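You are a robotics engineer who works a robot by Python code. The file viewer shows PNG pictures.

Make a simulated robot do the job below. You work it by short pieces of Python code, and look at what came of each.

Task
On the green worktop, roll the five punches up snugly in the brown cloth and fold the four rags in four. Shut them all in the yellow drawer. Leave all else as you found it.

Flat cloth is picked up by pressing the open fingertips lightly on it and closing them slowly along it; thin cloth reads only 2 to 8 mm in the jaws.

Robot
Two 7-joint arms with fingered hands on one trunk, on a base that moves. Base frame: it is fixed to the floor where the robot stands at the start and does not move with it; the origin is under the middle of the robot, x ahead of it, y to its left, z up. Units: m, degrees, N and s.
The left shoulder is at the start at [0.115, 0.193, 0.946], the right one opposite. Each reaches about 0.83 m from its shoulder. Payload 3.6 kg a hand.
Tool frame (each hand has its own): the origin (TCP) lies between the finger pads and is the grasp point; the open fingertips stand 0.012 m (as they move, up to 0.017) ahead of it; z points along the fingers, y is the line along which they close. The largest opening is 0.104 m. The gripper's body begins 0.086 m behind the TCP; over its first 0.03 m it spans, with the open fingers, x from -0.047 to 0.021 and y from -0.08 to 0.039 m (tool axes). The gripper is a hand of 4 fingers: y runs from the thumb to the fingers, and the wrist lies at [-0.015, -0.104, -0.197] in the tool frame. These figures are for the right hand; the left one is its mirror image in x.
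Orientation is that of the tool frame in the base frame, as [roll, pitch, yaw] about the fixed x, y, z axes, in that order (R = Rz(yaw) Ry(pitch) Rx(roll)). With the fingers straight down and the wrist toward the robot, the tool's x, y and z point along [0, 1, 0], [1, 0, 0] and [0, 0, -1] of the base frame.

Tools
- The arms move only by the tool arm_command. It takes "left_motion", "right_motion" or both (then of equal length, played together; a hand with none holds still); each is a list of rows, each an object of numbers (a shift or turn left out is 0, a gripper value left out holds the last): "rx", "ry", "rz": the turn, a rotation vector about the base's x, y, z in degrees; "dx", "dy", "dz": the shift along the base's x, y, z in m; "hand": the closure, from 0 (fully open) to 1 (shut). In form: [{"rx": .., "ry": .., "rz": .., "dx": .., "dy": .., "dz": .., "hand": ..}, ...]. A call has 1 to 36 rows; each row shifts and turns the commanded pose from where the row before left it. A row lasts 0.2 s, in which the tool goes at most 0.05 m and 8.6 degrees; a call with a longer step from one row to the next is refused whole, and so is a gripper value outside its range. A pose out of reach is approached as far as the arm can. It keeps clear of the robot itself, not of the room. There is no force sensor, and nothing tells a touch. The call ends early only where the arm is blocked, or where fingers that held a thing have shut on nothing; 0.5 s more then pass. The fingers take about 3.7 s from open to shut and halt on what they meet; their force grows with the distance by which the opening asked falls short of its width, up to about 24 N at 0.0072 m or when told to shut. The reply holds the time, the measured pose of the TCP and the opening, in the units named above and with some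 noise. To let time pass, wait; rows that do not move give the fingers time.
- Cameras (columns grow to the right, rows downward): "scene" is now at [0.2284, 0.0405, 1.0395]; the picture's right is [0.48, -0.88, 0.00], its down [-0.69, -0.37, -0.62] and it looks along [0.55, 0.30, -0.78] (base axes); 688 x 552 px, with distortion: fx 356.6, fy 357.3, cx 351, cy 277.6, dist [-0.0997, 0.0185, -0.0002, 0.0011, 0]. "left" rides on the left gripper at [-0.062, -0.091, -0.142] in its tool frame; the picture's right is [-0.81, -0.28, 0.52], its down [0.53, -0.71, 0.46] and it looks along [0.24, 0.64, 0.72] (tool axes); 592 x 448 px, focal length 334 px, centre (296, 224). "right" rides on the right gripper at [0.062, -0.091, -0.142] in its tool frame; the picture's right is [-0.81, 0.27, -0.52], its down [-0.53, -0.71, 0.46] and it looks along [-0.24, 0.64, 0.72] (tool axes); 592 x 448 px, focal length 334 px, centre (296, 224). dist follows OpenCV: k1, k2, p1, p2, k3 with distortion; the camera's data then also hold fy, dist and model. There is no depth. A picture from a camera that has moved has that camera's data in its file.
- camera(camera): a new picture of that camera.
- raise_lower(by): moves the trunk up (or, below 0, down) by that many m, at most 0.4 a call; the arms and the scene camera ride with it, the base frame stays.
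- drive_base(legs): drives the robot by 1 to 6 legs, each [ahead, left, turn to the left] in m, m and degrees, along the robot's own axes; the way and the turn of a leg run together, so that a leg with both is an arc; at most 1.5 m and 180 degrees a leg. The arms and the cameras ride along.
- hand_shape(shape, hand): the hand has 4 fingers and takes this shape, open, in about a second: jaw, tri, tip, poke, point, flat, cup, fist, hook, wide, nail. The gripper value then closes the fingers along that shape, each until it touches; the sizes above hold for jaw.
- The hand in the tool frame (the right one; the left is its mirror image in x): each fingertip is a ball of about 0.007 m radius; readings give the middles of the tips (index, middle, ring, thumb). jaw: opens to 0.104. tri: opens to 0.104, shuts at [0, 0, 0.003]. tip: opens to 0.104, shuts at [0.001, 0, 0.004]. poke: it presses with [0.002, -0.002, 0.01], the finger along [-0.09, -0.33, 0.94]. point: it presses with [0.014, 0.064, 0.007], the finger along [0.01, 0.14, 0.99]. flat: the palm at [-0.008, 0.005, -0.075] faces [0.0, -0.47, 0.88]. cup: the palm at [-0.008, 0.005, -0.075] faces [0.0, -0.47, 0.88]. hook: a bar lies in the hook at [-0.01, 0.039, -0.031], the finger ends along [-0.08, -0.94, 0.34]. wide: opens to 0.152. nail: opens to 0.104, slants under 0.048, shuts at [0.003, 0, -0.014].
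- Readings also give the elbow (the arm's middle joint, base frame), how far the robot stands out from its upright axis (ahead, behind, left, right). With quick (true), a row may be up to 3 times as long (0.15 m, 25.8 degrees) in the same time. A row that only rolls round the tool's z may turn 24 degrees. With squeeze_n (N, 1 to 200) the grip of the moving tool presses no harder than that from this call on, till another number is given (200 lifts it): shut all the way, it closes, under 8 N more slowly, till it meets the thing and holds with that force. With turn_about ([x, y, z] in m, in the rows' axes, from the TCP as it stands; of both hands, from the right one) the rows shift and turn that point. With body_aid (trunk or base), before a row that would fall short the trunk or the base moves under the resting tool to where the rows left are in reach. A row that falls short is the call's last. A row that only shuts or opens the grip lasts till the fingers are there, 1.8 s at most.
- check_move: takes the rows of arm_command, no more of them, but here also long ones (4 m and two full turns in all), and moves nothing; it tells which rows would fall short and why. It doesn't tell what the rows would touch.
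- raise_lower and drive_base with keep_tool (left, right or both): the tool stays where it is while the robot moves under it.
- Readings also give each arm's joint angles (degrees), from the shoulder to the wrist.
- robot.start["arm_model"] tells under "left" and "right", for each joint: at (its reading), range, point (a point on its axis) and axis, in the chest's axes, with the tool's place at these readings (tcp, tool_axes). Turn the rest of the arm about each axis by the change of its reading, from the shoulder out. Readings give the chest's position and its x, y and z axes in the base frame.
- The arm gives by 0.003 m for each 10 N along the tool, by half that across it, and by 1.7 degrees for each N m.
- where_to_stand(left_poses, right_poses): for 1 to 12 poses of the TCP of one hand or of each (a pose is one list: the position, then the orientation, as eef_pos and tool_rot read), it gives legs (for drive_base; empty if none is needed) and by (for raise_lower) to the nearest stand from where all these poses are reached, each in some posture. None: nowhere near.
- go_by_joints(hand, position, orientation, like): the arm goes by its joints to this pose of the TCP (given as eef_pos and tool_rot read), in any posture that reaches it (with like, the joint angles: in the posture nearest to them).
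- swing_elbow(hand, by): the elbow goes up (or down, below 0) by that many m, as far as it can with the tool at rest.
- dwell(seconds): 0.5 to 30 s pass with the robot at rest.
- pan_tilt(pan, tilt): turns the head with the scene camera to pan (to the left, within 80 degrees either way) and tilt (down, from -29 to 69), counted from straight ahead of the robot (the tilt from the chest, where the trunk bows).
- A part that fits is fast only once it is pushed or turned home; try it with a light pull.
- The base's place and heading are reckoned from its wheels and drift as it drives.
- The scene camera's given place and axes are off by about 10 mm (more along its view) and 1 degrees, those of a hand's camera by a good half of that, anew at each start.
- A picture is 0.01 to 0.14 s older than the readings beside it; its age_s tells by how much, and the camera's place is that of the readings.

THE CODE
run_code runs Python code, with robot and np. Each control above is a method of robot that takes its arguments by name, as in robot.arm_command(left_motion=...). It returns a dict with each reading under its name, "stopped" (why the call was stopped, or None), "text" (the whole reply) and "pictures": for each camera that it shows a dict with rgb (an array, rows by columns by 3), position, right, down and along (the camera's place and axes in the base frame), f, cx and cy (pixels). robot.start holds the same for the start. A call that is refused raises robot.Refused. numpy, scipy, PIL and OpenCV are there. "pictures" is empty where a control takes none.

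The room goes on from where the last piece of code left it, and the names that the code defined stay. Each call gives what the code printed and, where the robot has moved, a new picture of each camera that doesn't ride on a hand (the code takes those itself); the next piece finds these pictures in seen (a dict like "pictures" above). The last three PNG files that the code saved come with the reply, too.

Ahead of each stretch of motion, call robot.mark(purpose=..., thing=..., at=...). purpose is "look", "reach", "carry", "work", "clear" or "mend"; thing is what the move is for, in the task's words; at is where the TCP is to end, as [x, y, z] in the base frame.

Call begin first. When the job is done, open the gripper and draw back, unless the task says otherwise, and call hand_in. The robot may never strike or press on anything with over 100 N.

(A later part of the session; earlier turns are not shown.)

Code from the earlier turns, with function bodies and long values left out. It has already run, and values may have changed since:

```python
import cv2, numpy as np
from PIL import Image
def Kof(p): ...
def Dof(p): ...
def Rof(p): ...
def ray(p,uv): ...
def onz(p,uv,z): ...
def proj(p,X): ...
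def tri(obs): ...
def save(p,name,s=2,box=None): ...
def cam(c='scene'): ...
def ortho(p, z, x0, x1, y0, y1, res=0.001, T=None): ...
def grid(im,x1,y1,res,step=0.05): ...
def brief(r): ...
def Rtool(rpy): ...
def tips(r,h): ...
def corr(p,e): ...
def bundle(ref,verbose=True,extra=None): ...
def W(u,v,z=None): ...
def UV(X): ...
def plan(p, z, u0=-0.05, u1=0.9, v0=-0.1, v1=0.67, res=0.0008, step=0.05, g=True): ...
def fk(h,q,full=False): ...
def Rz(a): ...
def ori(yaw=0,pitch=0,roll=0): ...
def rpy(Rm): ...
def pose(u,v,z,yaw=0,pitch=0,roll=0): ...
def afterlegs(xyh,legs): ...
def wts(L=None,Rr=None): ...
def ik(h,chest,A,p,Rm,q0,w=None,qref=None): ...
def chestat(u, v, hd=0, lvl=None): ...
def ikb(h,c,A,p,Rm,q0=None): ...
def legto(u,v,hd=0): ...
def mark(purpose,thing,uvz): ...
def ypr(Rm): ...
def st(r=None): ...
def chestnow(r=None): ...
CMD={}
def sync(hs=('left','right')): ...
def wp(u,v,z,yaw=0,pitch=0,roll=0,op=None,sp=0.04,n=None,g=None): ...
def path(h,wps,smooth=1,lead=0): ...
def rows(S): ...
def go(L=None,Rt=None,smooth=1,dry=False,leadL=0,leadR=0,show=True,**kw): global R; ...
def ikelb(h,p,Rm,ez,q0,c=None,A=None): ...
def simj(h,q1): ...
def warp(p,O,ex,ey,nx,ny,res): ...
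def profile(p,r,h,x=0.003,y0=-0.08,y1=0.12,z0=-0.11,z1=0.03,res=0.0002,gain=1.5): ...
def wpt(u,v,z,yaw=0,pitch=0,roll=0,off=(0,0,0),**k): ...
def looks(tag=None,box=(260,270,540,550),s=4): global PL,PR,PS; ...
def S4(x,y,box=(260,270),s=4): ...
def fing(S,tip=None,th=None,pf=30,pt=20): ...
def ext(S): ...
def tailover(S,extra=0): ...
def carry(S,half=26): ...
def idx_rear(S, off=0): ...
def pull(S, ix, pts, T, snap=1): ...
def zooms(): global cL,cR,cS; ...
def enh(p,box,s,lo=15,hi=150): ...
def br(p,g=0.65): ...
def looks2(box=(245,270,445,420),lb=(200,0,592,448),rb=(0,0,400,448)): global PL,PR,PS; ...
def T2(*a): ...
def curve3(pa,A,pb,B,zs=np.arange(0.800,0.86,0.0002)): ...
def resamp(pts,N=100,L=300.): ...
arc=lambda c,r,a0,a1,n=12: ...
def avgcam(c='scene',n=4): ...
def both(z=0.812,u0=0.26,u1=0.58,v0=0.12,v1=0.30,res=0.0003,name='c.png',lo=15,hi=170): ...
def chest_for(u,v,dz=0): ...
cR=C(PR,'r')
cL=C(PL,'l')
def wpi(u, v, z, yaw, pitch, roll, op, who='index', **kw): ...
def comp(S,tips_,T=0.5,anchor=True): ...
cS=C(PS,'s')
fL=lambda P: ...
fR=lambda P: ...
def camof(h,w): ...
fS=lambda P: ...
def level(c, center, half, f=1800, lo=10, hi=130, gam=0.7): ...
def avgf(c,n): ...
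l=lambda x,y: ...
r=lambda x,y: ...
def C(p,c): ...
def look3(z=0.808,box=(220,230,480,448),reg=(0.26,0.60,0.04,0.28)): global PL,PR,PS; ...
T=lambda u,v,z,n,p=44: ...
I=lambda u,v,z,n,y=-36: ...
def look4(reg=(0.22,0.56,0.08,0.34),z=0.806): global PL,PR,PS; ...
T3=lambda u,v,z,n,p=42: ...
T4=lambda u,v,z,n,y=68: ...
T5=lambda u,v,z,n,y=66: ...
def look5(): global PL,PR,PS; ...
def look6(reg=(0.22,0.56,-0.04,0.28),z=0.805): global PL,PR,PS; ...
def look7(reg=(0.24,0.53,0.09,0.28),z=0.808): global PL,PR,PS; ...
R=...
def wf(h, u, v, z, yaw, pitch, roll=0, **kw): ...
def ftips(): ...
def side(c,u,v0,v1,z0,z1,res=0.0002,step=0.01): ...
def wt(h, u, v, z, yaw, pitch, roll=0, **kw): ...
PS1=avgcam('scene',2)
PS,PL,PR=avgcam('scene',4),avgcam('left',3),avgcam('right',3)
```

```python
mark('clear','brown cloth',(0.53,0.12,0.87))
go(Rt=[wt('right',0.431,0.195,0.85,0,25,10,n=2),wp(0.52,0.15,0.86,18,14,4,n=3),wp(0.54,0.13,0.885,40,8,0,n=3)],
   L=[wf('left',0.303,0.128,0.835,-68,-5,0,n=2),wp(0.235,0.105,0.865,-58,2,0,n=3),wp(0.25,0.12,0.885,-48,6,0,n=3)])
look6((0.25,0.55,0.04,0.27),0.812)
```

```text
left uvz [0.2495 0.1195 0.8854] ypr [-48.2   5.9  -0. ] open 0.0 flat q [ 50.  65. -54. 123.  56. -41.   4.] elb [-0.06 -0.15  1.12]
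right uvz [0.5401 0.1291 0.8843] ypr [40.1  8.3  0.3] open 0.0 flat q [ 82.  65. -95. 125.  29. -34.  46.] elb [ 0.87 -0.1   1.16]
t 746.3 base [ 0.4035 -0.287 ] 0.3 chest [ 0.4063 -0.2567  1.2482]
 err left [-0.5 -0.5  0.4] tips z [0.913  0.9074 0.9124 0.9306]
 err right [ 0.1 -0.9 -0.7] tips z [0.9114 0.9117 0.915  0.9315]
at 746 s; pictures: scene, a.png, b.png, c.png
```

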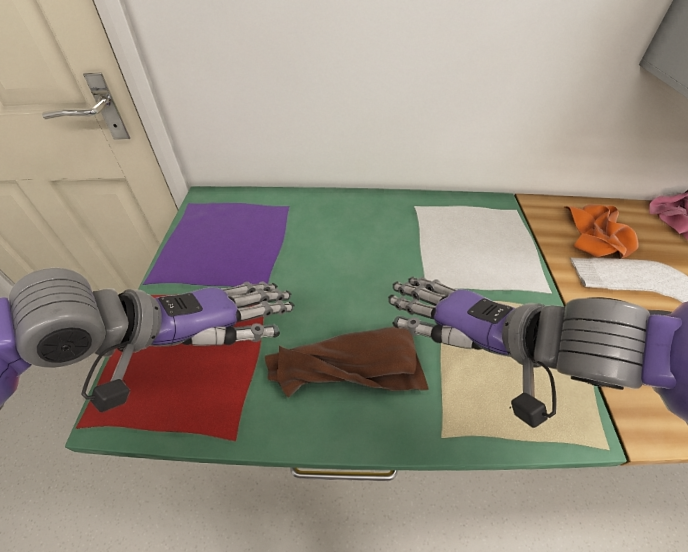

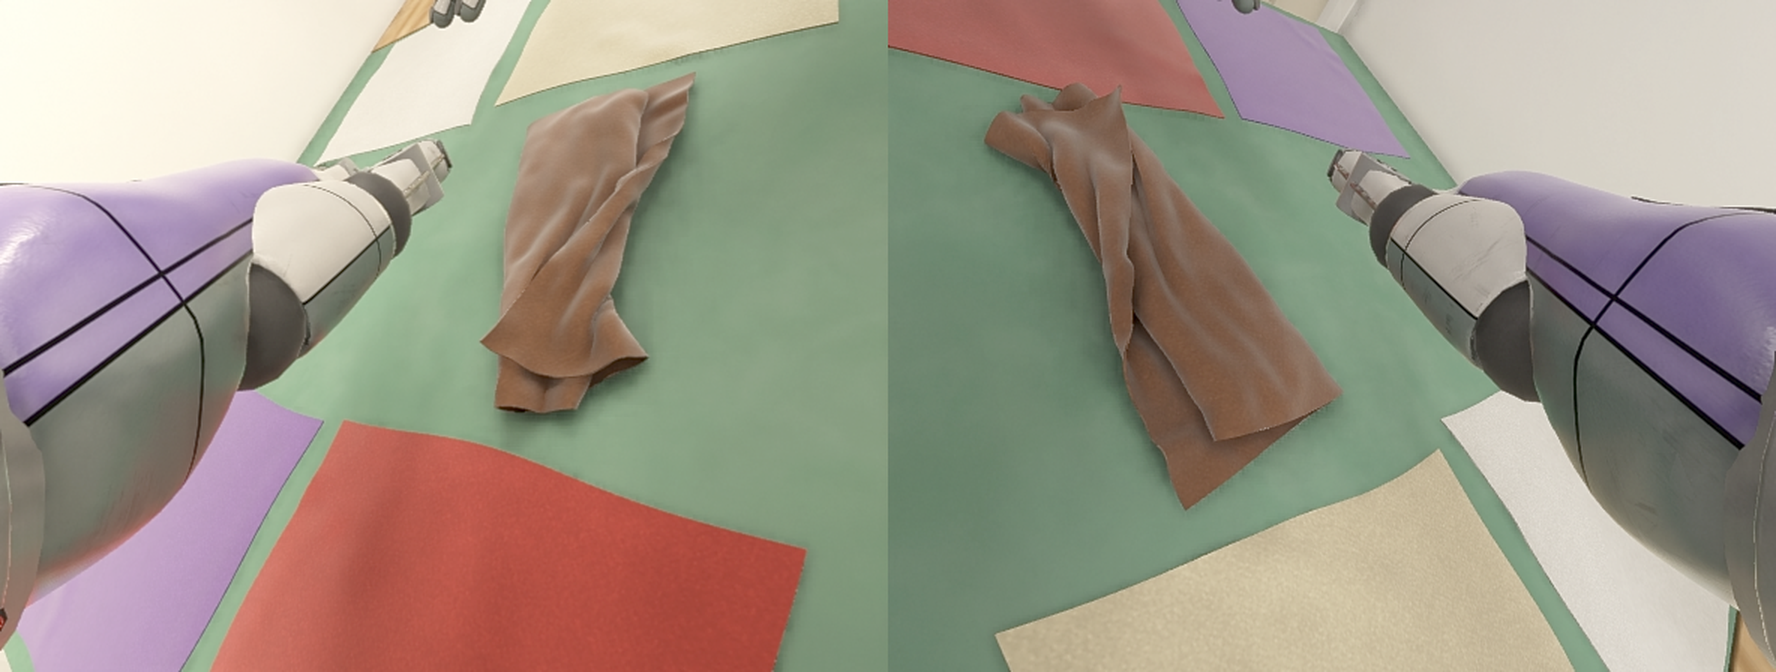

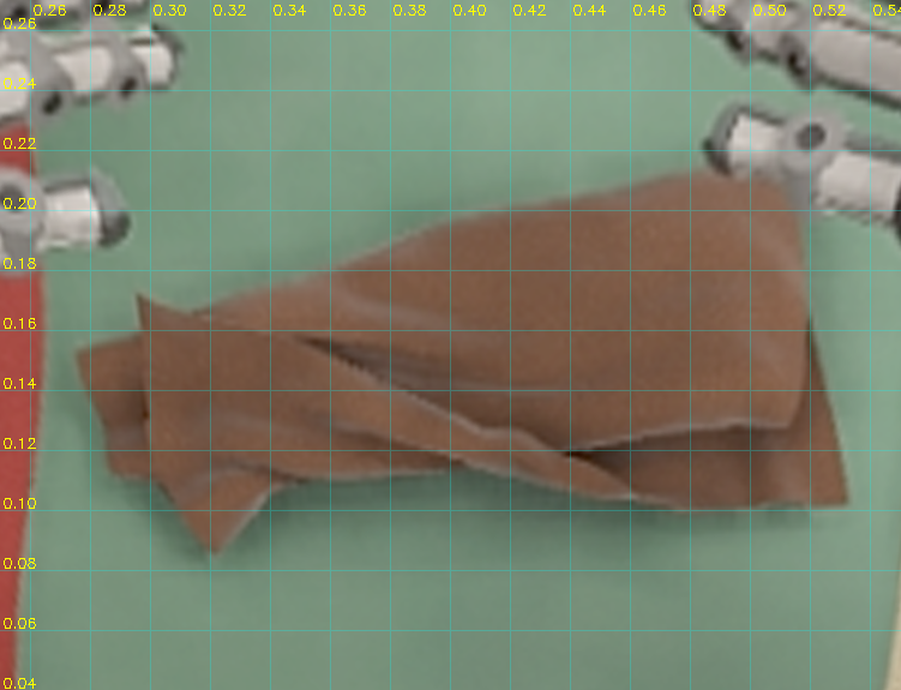

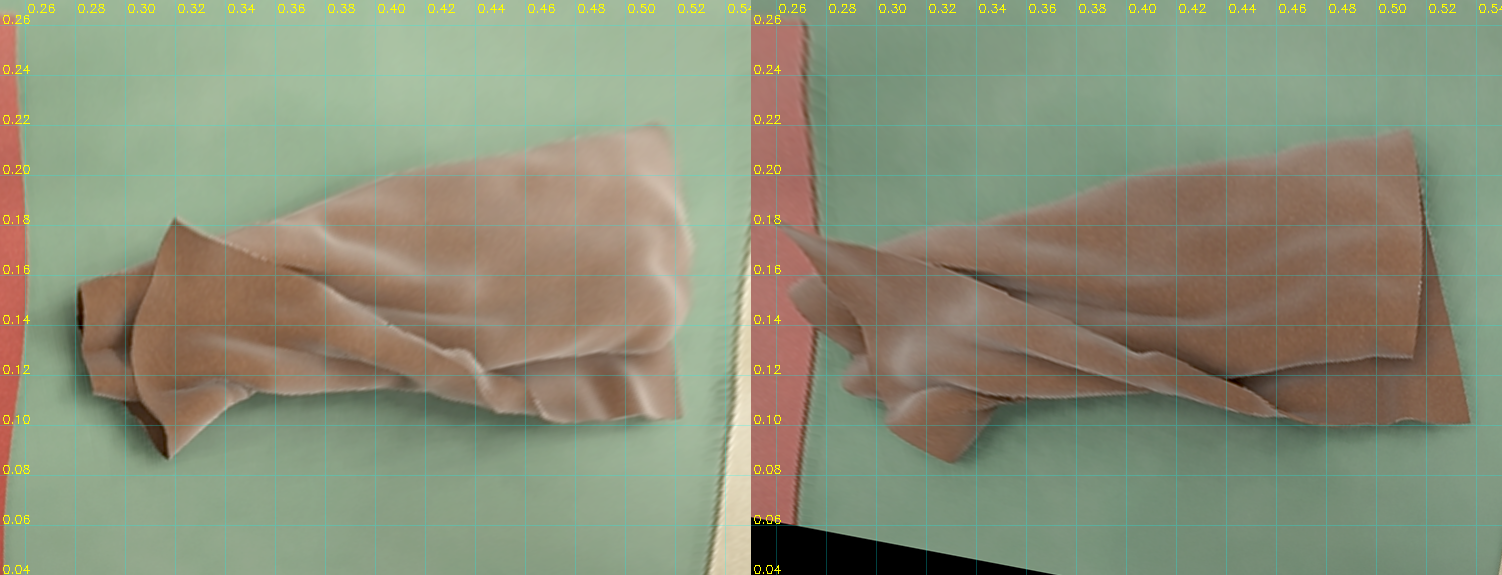

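```python
mark('reach','red rag',(0.23,0.26,0.86))
for h in ('left','right'):
    R=robot.hand_shape(shape='tip',hand=h);sync([h]);CMD[h][2]=0
R=robot.drive_base(legs=[legto(0.15,-0.275)]);sync();st()
PS,PL,PR=avgcam('scene',4),avgcam('left',2),avgcam('right',2);zooms()
save(plan(br(cS),0.802,-0.05,0.33,-0.03,0.60,res=0.0006,step=0.05),'b.png',1.0)
save(np.hstack([br(PL)['rgb'],br(PR)['rgb']]),'a.png',1.5)
```

```text
left uvz [-0.0042  0.1318  0.8848] ypr [-48.3   5.9  -0.1] open 0.0916 tip q [ 49.  65. -54. 123.  56. -41.   4.] elb [-0.31 -0.14  1.12]
right uvz [0.2862 0.1417 0.8842] ypr [39.9  8.3  0.3] open 0.1041 tip q [ 82.  65. -95. 125.  29. -34.  46.] elb [ 0.62 -0.09  1.16]
t 752.0 base [ 0.1526 -0.2735] -0.0 chest [ 0.1517 -0.2441  1.2483]
at 757 s; pictures: scene, b.png, a.png
```

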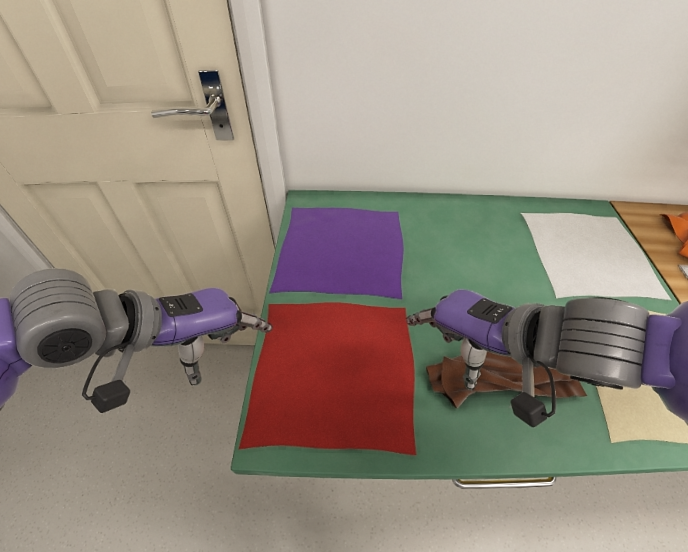

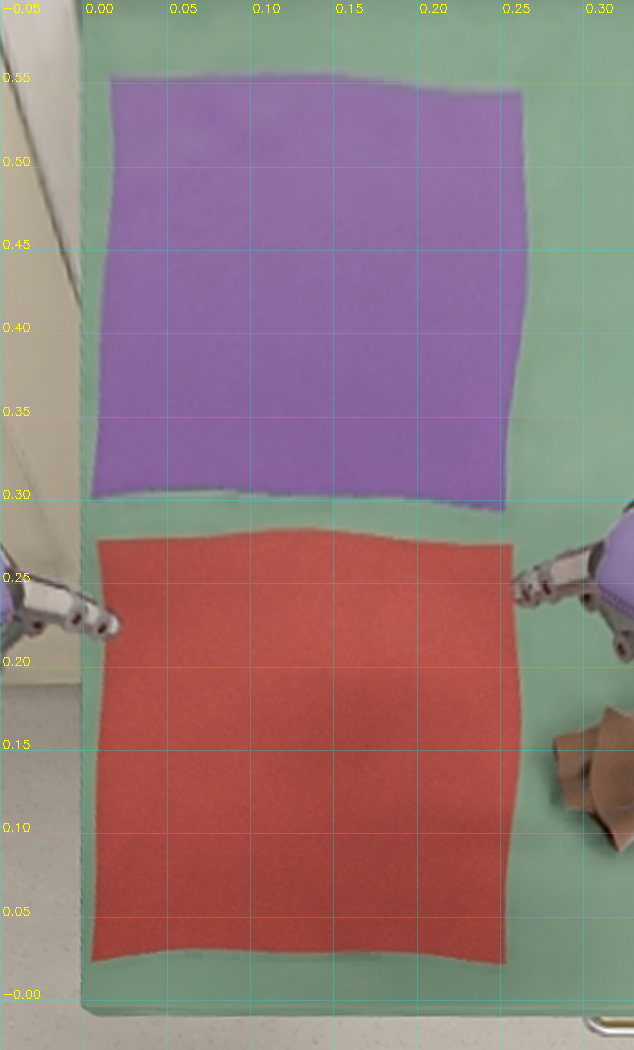

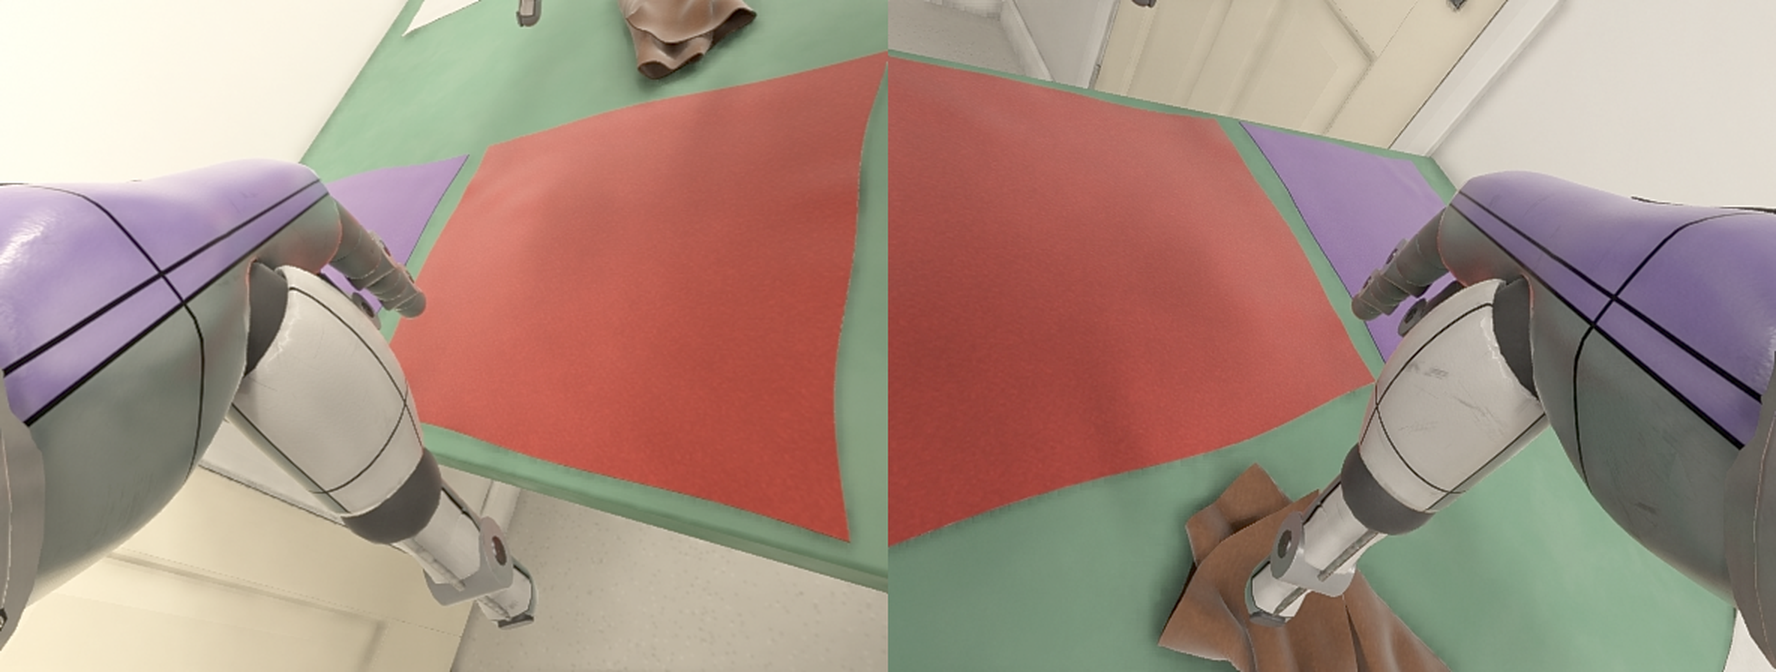

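```python
def lookr(reg,z=0.803,res=0.0005):
    global PS,PL,PR
    PS,PL,PR=avgcam('scene',3),avgcam('left',2),avgcam('right',2);zooms()
    save(np.hstack([br(PL)['rgb'],br(PR)['rgb']]),'a.png',1.4)
    save(plan(br(cS),z,*reg,res=res,step=0.02),'b.png',1.2)
    Image.fromarray(np.hstack([plan(br(c,0.7),z,*reg,res=res,step=0.02) for c in (cL,cR)])).save('c.png')
mark('reach','red rag',(0.223,0.262,0.8115))
go(L=[wp(0.03,0.21,0.875,-70,3,-8,op=0.06,n=4),wp(0.043,0.264,0.84,-86,0.8,-15,op=0.036,n=4),wp(0.043,0.264,0.820,-86,0.8,-15,op=0.035,n=3),wp(0.043,0.264,0.8112,-86,0.8,-15,n=2),wp(0.043,0.264,0.8112,-86,0.8,-15,n=1)],
   Rt=[wp(0.245,0.21,0.875,66,3,8,op=0.066,n=4),wp(0.223,0.262,0.84,86,0.8,15,op=0.038,n=4),wp(0.223,0.262,0.820,86,0.8,15,op=0.035,n=3),wp(0.223,0.262,0.8114,86,0.8,15,n=2),wp(0.223,0.262,0.8114,86,0.8,15,n=1)])
ftips()
lookr((-0.03,0.30,0.0,0.32))
```

```text
left uvz [0.0431 0.2638 0.8128] ypr [-86.    0.7 -15.2] open 0.0354 tip q [ 66.  36. -62.  77.  83. -49. -68.] elb [-0.2  -0.03  1.06]
right uvz [0.223  0.2619 0.8128] ypr [85.9  0.7 15.2] open 0.0362 tip q [  92.   34. -105.   78.  106.  -26.  -63.] elb [0.5  0.03 1.15]
t 761.3 base [ 0.1524 -0.2735] -0.0 chest [ 0.1521 -0.2451  1.2489]
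 err left [ 0.1 -0.2  1.6] tips z [0.8019 0.8534 0.8651 0.8026]
 err right [-0.  -0.1  1.4] tips z [0.8021 0.8541 0.8646 0.8029]
left [[0.0667, 0.2659, 0.8089], [0.0392, 0.2598, 0.8604], [0.0347, 0.2735, 0.8721], [0.0181, 0.2634, 0.8096]]
right [[0.1986, 0.2646, 0.8091], [0.2281, 0.2579, 0.8611], [0.2311, 0.2711, 0.8716], [0.2484, 0.2607, 0.8099]]
at 761 s; pictures: scene, a.png, b.png, c.png
```

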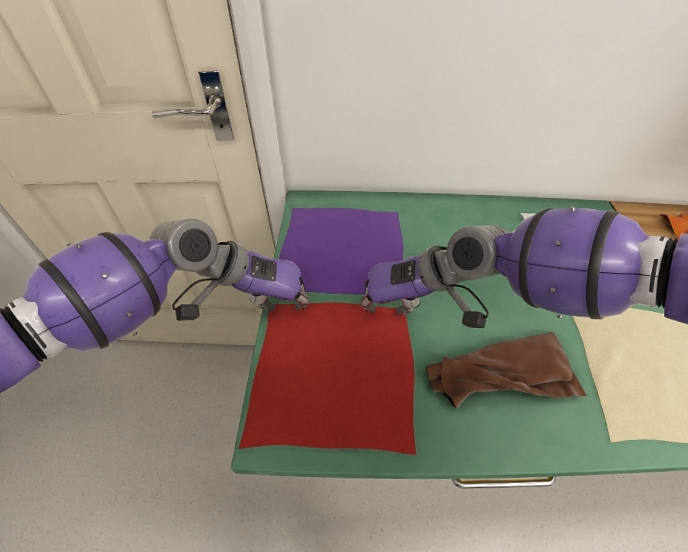

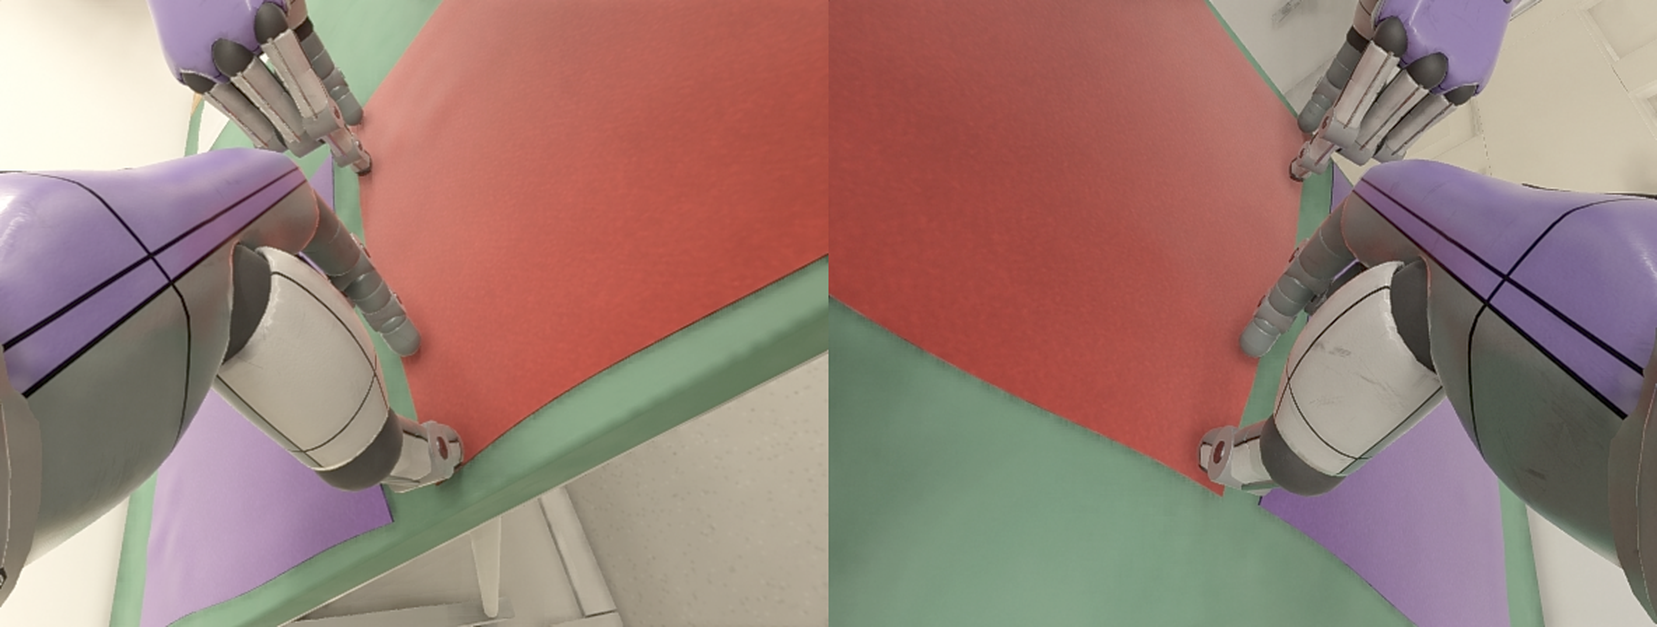

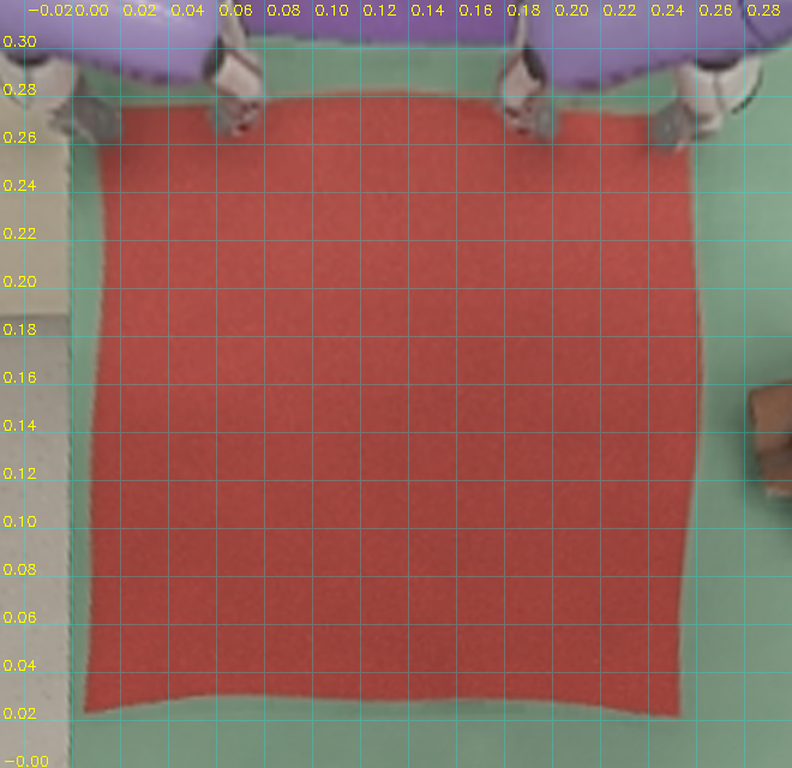

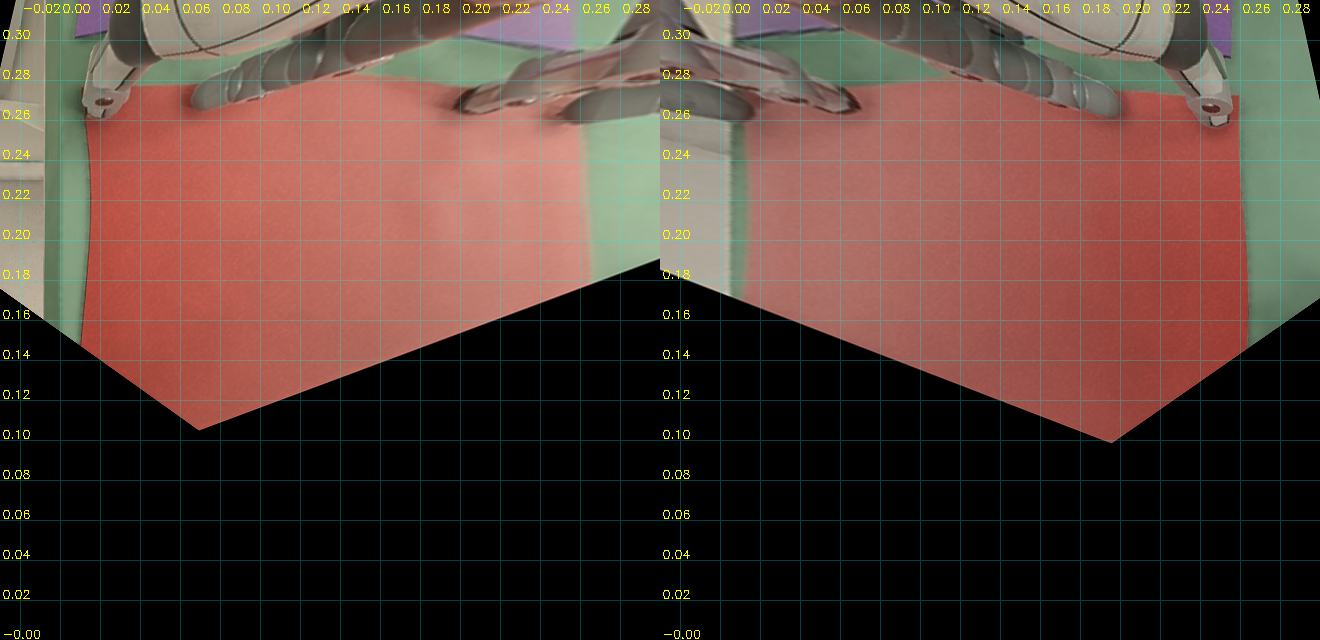

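```python
go(L=[wp(0.056,0.2645,0.8114,-86,0.8,-15,g=1,n=10),wp(0.056,0.2645,0.8114,-86,0.8,-15,g=1,n=1)],
   Rt=[wp(0.210,0.2625,0.8116,86,0.8,15,g=1,n=10),wp(0.210,0.2625,0.8116,86,0.8,15,g=1,n=1)],smooth=0,squeeze_n=4)
mark('work','red rag',(0.21,0.035,0.817))
go(L=[wp(0.055,0.257,0.828,-86,0.8,-14,n=2),wp(0.052,0.215,0.875,-86,0.8,-8,n=3)],
   Rt=[wp(0.211,0.255,0.828,86,0.8,14,n=2),wp(0.213,0.213,0.875,86,0.8,8,n=3)],squeeze_n=7)
lookr((-0.03,0.30,0.0,0.32))
```

```text
left uvz [0.0564 0.2645 0.8122] ypr [-86.    0.8 -15.1] open 0.0113 tip q [ 66.  34. -62.  77.  82. -49. -66.] elb [-0.2  -0.02  1.06]
right uvz [0.2104 0.2627 0.8118] ypr [86.   0.7 15.2] open 0.0145 tip q [  93.   32. -107.   78.  106.  -24.  -61.] elb [0.49 0.04 1.15]
t 763.9 base [ 0.1524 -0.2735] -0.0 chest [ 0.1521 -0.2447  1.2487]
 err left [ 0.4 -0.   0.8] tips z [0.8027 0.8591 0.8716 0.8036]
 err right [0.4 0.2 0.2] tips z [0.8019 0.8597 0.8719 0.8021]
STOPPED: stopped in row 5 (right hand): the held thing left the tool; the commanded pose is now the measured one
left uvz [0.0528 0.2266 0.8626] ypr [-85.8   0.6  -9.6] open 0.0075 tip q [ 70.  41. -63.  90.  83. -55. -54.] elb [-0.23 -0.03  1.08]
right uvz [0.2125 0.225  0.8621] ypr [85.8  0.8  9.6] open 0.0 tip q [ 102.   38. -111.   91.  105.  -28.  -50.] elb [0.51 0.03 1.19]
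t 766.0 base [ 0.1524 -0.2735] -0.0 chest [ 0.152  -0.2441  1.2482]
Traceback (most recent call last):
  File "code272", line 4, in <module>
    go(L=[wp(0.055,0.257,0.828,-86,0.8,-14,n=2),wp(0.052,0.215,0.875,-86,0.8,-8,n=3)],
    ~~^^^^^^^^^^^^^^^^^^^^^^^^^^^^^^^^^^^^^^^^^^^^^^^^^^^^^^^^^^^^^^^^^^^^^^^^^^^^^^^^
  File "code14", line 51, in go
    st();sync(list(S));raise RuntimeError('stopped: '+str(R['stopped']))
                       ^^^^^^^^^^^^^^^^^^^^^^^^^^^^^^^^^^^^^^^^^^^^^^^^^
RuntimeError: stopped: stopped in row 5 (right hand): the held thing left the tool; the commanded pose is now the measured one
at 766 s; pictures: scene
```

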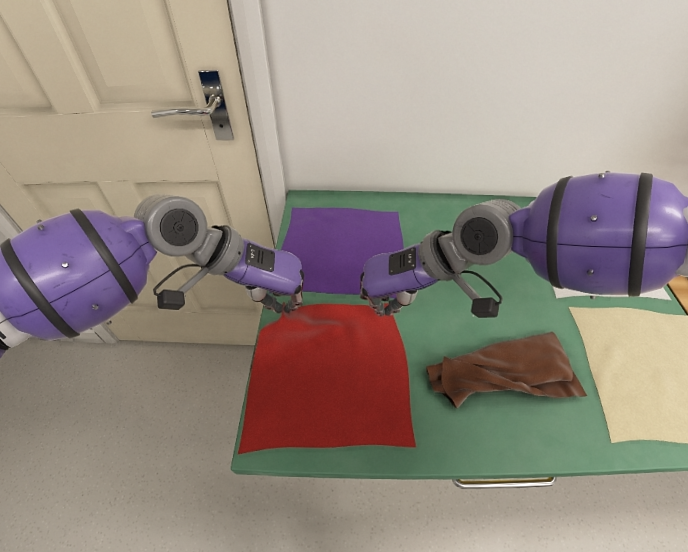

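```python
lookr((-0.03,0.30,0.0,0.32))
print(CMD['left'][2],CMD['right'][2])
```

```text
1.0 1.0
at 768 s; pictures: a.png, b.png, c.png
```

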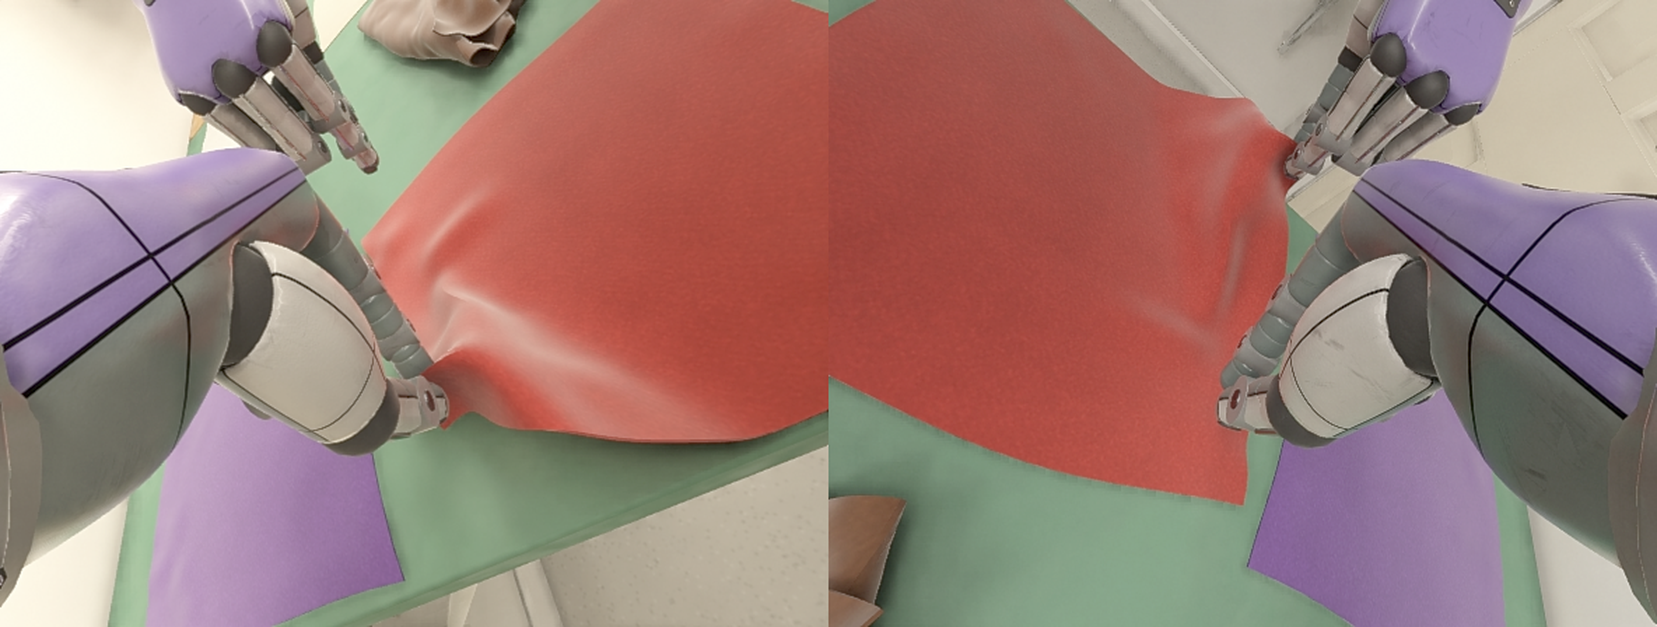

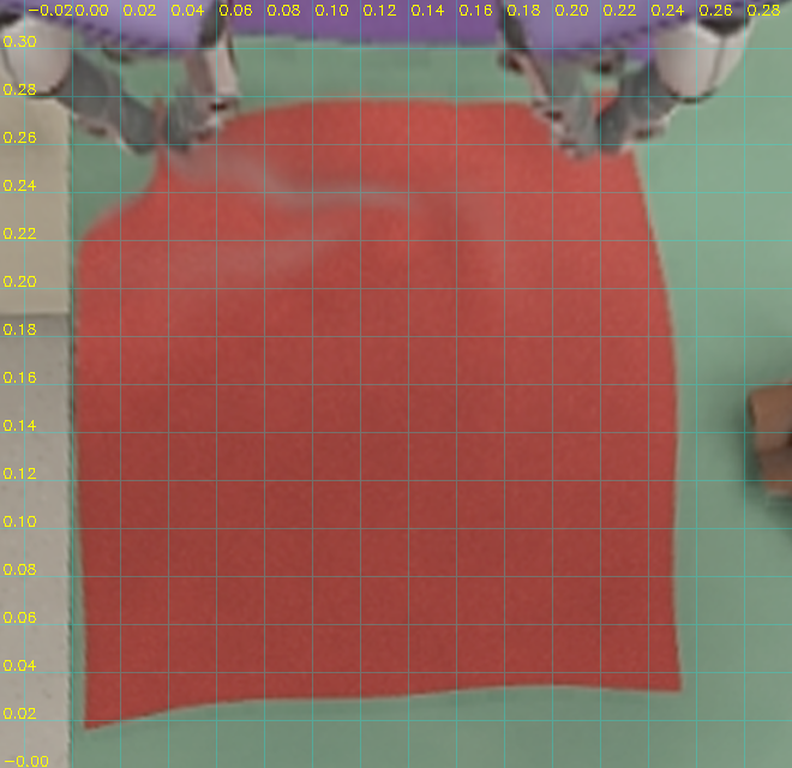

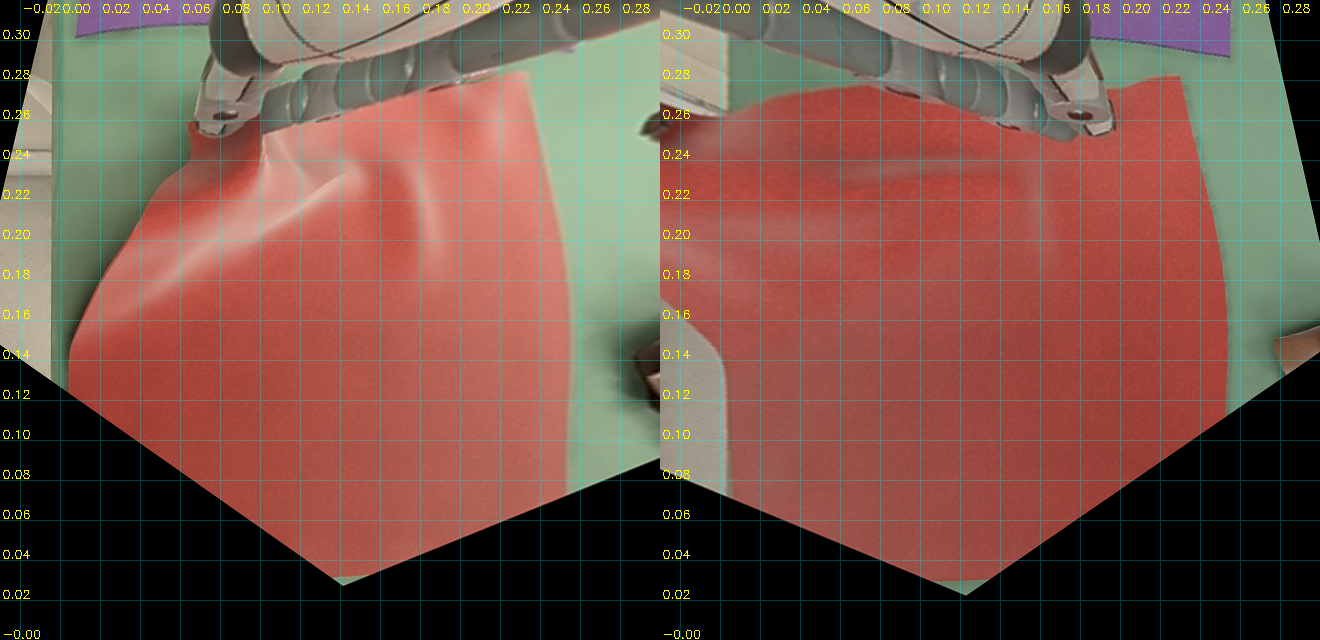

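```python
mark('mend','red rag',(0.191,0.266,0.8118))
go(Rt=[wp(0.200,0.250,0.858,88,0.8,13,op=0.030,n=5),wp(0.191,0.266,0.832,90,0.8,15,op=0.043,n=4),wp(0.191,0.266,0.8114,90,0.6,15,op=0.043,n=3),wp(0.191,0.266,0.8114,90,0.6,15,n=1)],
   L=[wp(0.051,0.245,0.846,-86,0.8,-11,n=6)],squeeze_n=7)
ftips()
go(Rt=[wp(0.191,0.266,0.8117,90,0.6,15,g=1,n=11),wp(0.191,0.266,0.8125,90,0.6,15,g=1,n=2)],smooth=0,squeeze_n=7)
ftips()
lookr((-0.03,0.30,0.0,0.32))
```

```text
left uvz [0.0511 0.2454 0.8457] ypr [-85.9   0.7 -11. ] open 0.007 tip q [ 69.  38. -63.  84.  84. -54. -60.] elb [-0.22 -0.02  1.08]
right uvz [0.1909 0.2661 0.8126] ypr [89.8  0.4 15. ] open 0.0432 tip q [  91.   29. -104.   74.  108.  -29.  -66.] elb [0.47 0.04 1.14]
t 770.6 base [ 0.1524 -0.2735] -0.0 chest [ 0.152  -0.2445  1.2483]
 err left [ 0.1  0.4 -0.3] tips z [0.8354 0.898  0.9076 0.8365]
 err right [-0.1  0.1  1.2] tips z [0.8011 0.8528 0.8658 0.8024]
left [[0.0588, 0.2447, 0.8424], [0.0486, 0.242, 0.905], [0.046, 0.2575, 0.9146], [0.0434, 0.2449, 0.8435]]
right [[0.1608, 0.2678, 0.8081], [0.195, 0.2628, 0.8598], [0.1982, 0.2754, 0.8728], [0.2198, 0.2674, 0.8094]]
left uvz [0.0514 0.2454 0.8456] ypr [-85.9   0.8 -11. ] open 0.007 tip q [ 69.  38. -63.  84.  84. -54. -60.] elb [-0.22 -0.02  1.08]
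right uvz [0.1909 0.2661 0.8123] ypr [89.8  0.5 14.9] open 0.0104 tip q [  91.   29. -104.   74.  108.  -29.  -67.] elb [0.47 0.04 1.14]
t 774.4 base [ 0.1524 -0.2735] -0.0 chest [ 0.152  -0.2442  1.2482]
 err right [-0.1  0.1 -0.2] tips z [0.8015 0.864  0.8763 0.8042]
left [[0.0591, 0.2448, 0.8423], [0.0488, 0.242, 0.9049], [0.0462, 0.2575, 0.9145], [0.0438, 0.2447, 0.843]]
right [[0.1832, 0.2647, 0.8085], [0.1941, 0.2588, 0.871], [0.1949, 0.2729, 0.8833], [0.1973, 0.2656, 0.8112]]
at 775 s; pictures: scene, a.png, b.png, c.png
```

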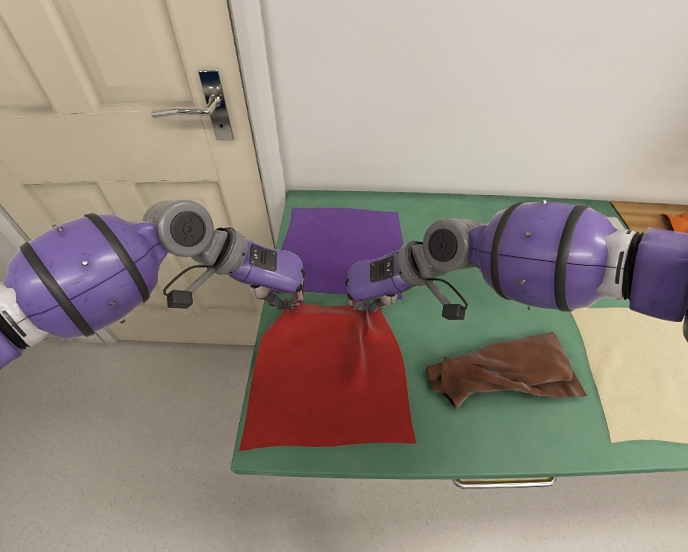

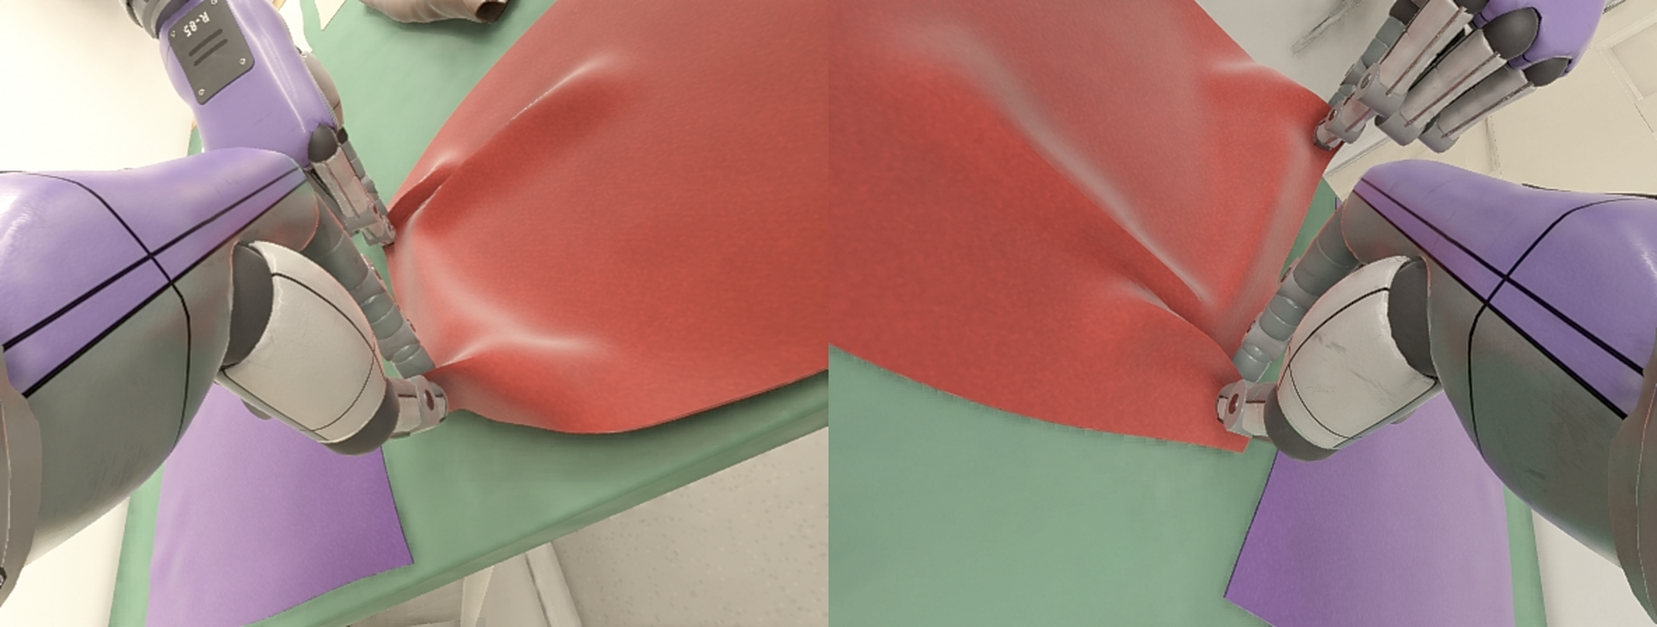

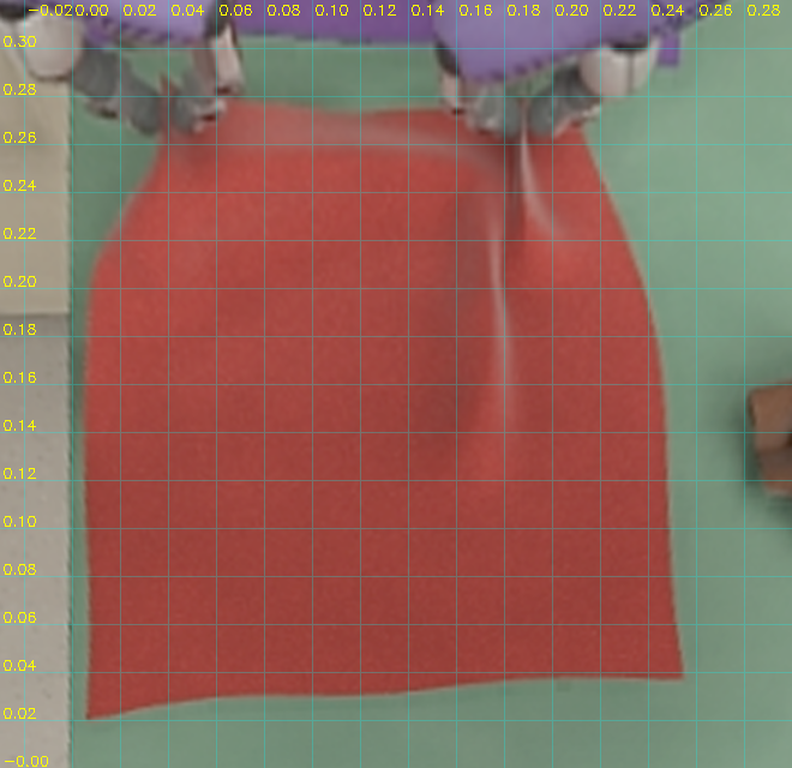

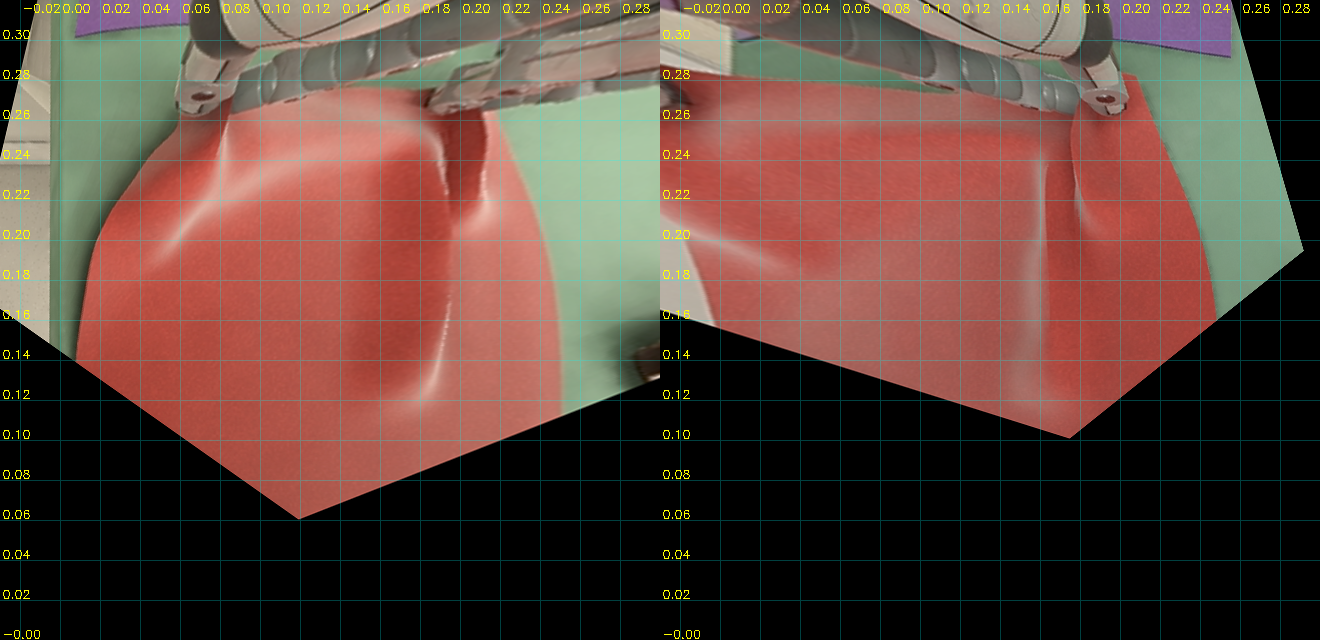

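```python
mark('work','red rag',(0.204,0.051,0.817))
go(L=[wp(0.048,0.240,0.850,-86,0.8,-10,n=2),wp(0.044,0.205,0.888,-86,0.8,-4,n=2),wp(0.042,0.150,0.910,-86,0.8,4,n=3),wp(0.041,0.090,0.888,-86,0.8,13,n=3),wp(0.040,0.050,0.848,-86,0.8,20,n=3),wp(0.040,0.042,0.832,-86,0.8,21,n=2)],
   Rt=[wp(0.194,0.257,0.835,89,0.6,13,n=2),wp(0.200,0.213,0.884,88,0.6,5,n=2),wp(0.202,0.158,0.910,88,0.6,-4,n=3),wp(0.203,0.100,0.888,88,0.6,-13,n=3),wp(0.204,0.062,0.848,88,0.6,-20,n=3),wp(0.204,0.054,0.832,88,0.6,-21,n=2)],squeeze_n=7)
lookr((-0.03,0.30,-0.03,0.22))
```

```text
STOPPED: stopped in row 13 (right hand): the held thing left the tool; the commanded pose is now the measured one
left uvz [0.0399 0.0576 0.8542] ypr [-86.    0.9  18.7] open 0.0064 tip q [ 60.  52. -64. 105.  97. -65. -43.] elb [-0.27 -0.08  1.08]
right uvz [0.2041 0.0689 0.8553] ypr [ 87.8   0.5 -18.7] open 0.0 tip q [  98.   42. -112.  102.  118.  -40.  -45.] elb [0.53 0.02 1.18]
t 777.5 base [ 0.1524 -0.2735] -0.0 chest [ 0.1519 -0.2446  1.2492]
Traceback (most recent call last):
  File "code275", line 2, in <module>
    go(L=[wp(0.048,0.240,0.850,-86,0.8,-10,n=2),wp(0.044,0.205,0.888,-86,0.8,-4,n=2),wp(0.042,0.150,0.910,-86,0.8,4,n=3),wp(0.041,0.090,0.888,-86,0.8,13,n=3),wp(0.040,0.050,0.848,-86,0.8,20,n=3),wp(0.040,0.042,0.832,-86,0.8,21,n=2)],
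    ~~^^^^^^^^^^^^^^^^^^^^^^^^^^^^^^^^^^^^^^^^^^^^^^^^^^^^^^^^^^^^^^^^^^^^^^^^^^^^^^^^^^^^^^^^^^^^^^^^^^^^^^^^^^^^^^^^^^^^^^^^^^^^^^^^^^^^^^^^^^^^^^^^^^^^^^^^^^^^^^^^^^^^^^^^^^^^^^^^^^^^^^^^^^^^^^^^^^^^^^^^^^^^^^^^^^^^^^^^^^^^^^^^^^^
  File "code14", line 51, in go
    st();sync(list(S));raise RuntimeError('stopped: '+str(R['stopped']))
                       ^^^^^^^^^^^^^^^^^^^^^^^^^^^^^^^^^^^^^^^^^^^^^^^^^
RuntimeError: stopped: stopped in row 13 (right hand): the held thing left the tool; the commanded pose is now the measured one
at 778 s; pictures: scene
```

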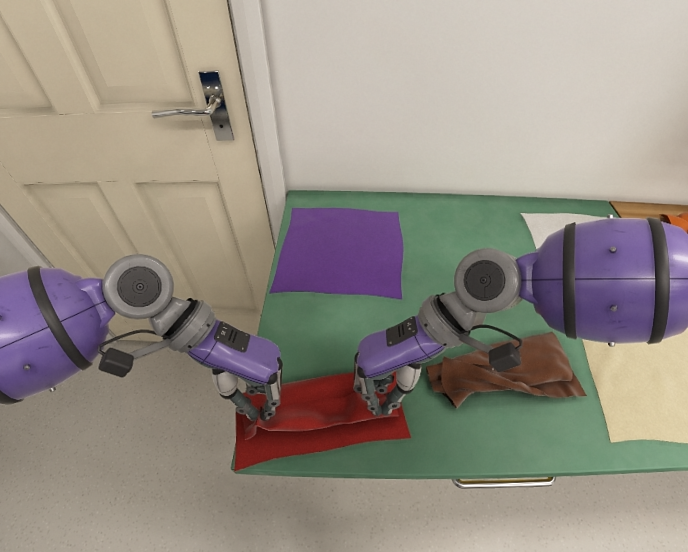

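```python
ftips()
lookr((-0.03,0.30,-0.03,0.22))
```

```text
left [[0.0478, 0.0573, 0.8519], [0.0353, 0.0839, 0.9072], [0.0326, 0.1022, 0.9079], [0.0334, 0.0562, 0.8525]]
right [[0.198, 0.0668, 0.8517], [0.2092, 0.092, 0.8987], [0.213, 0.1105, 0.901], [0.2089, 0.0677, 0.8525]]
at 778 s; pictures: a.png, b.png, c.png
```

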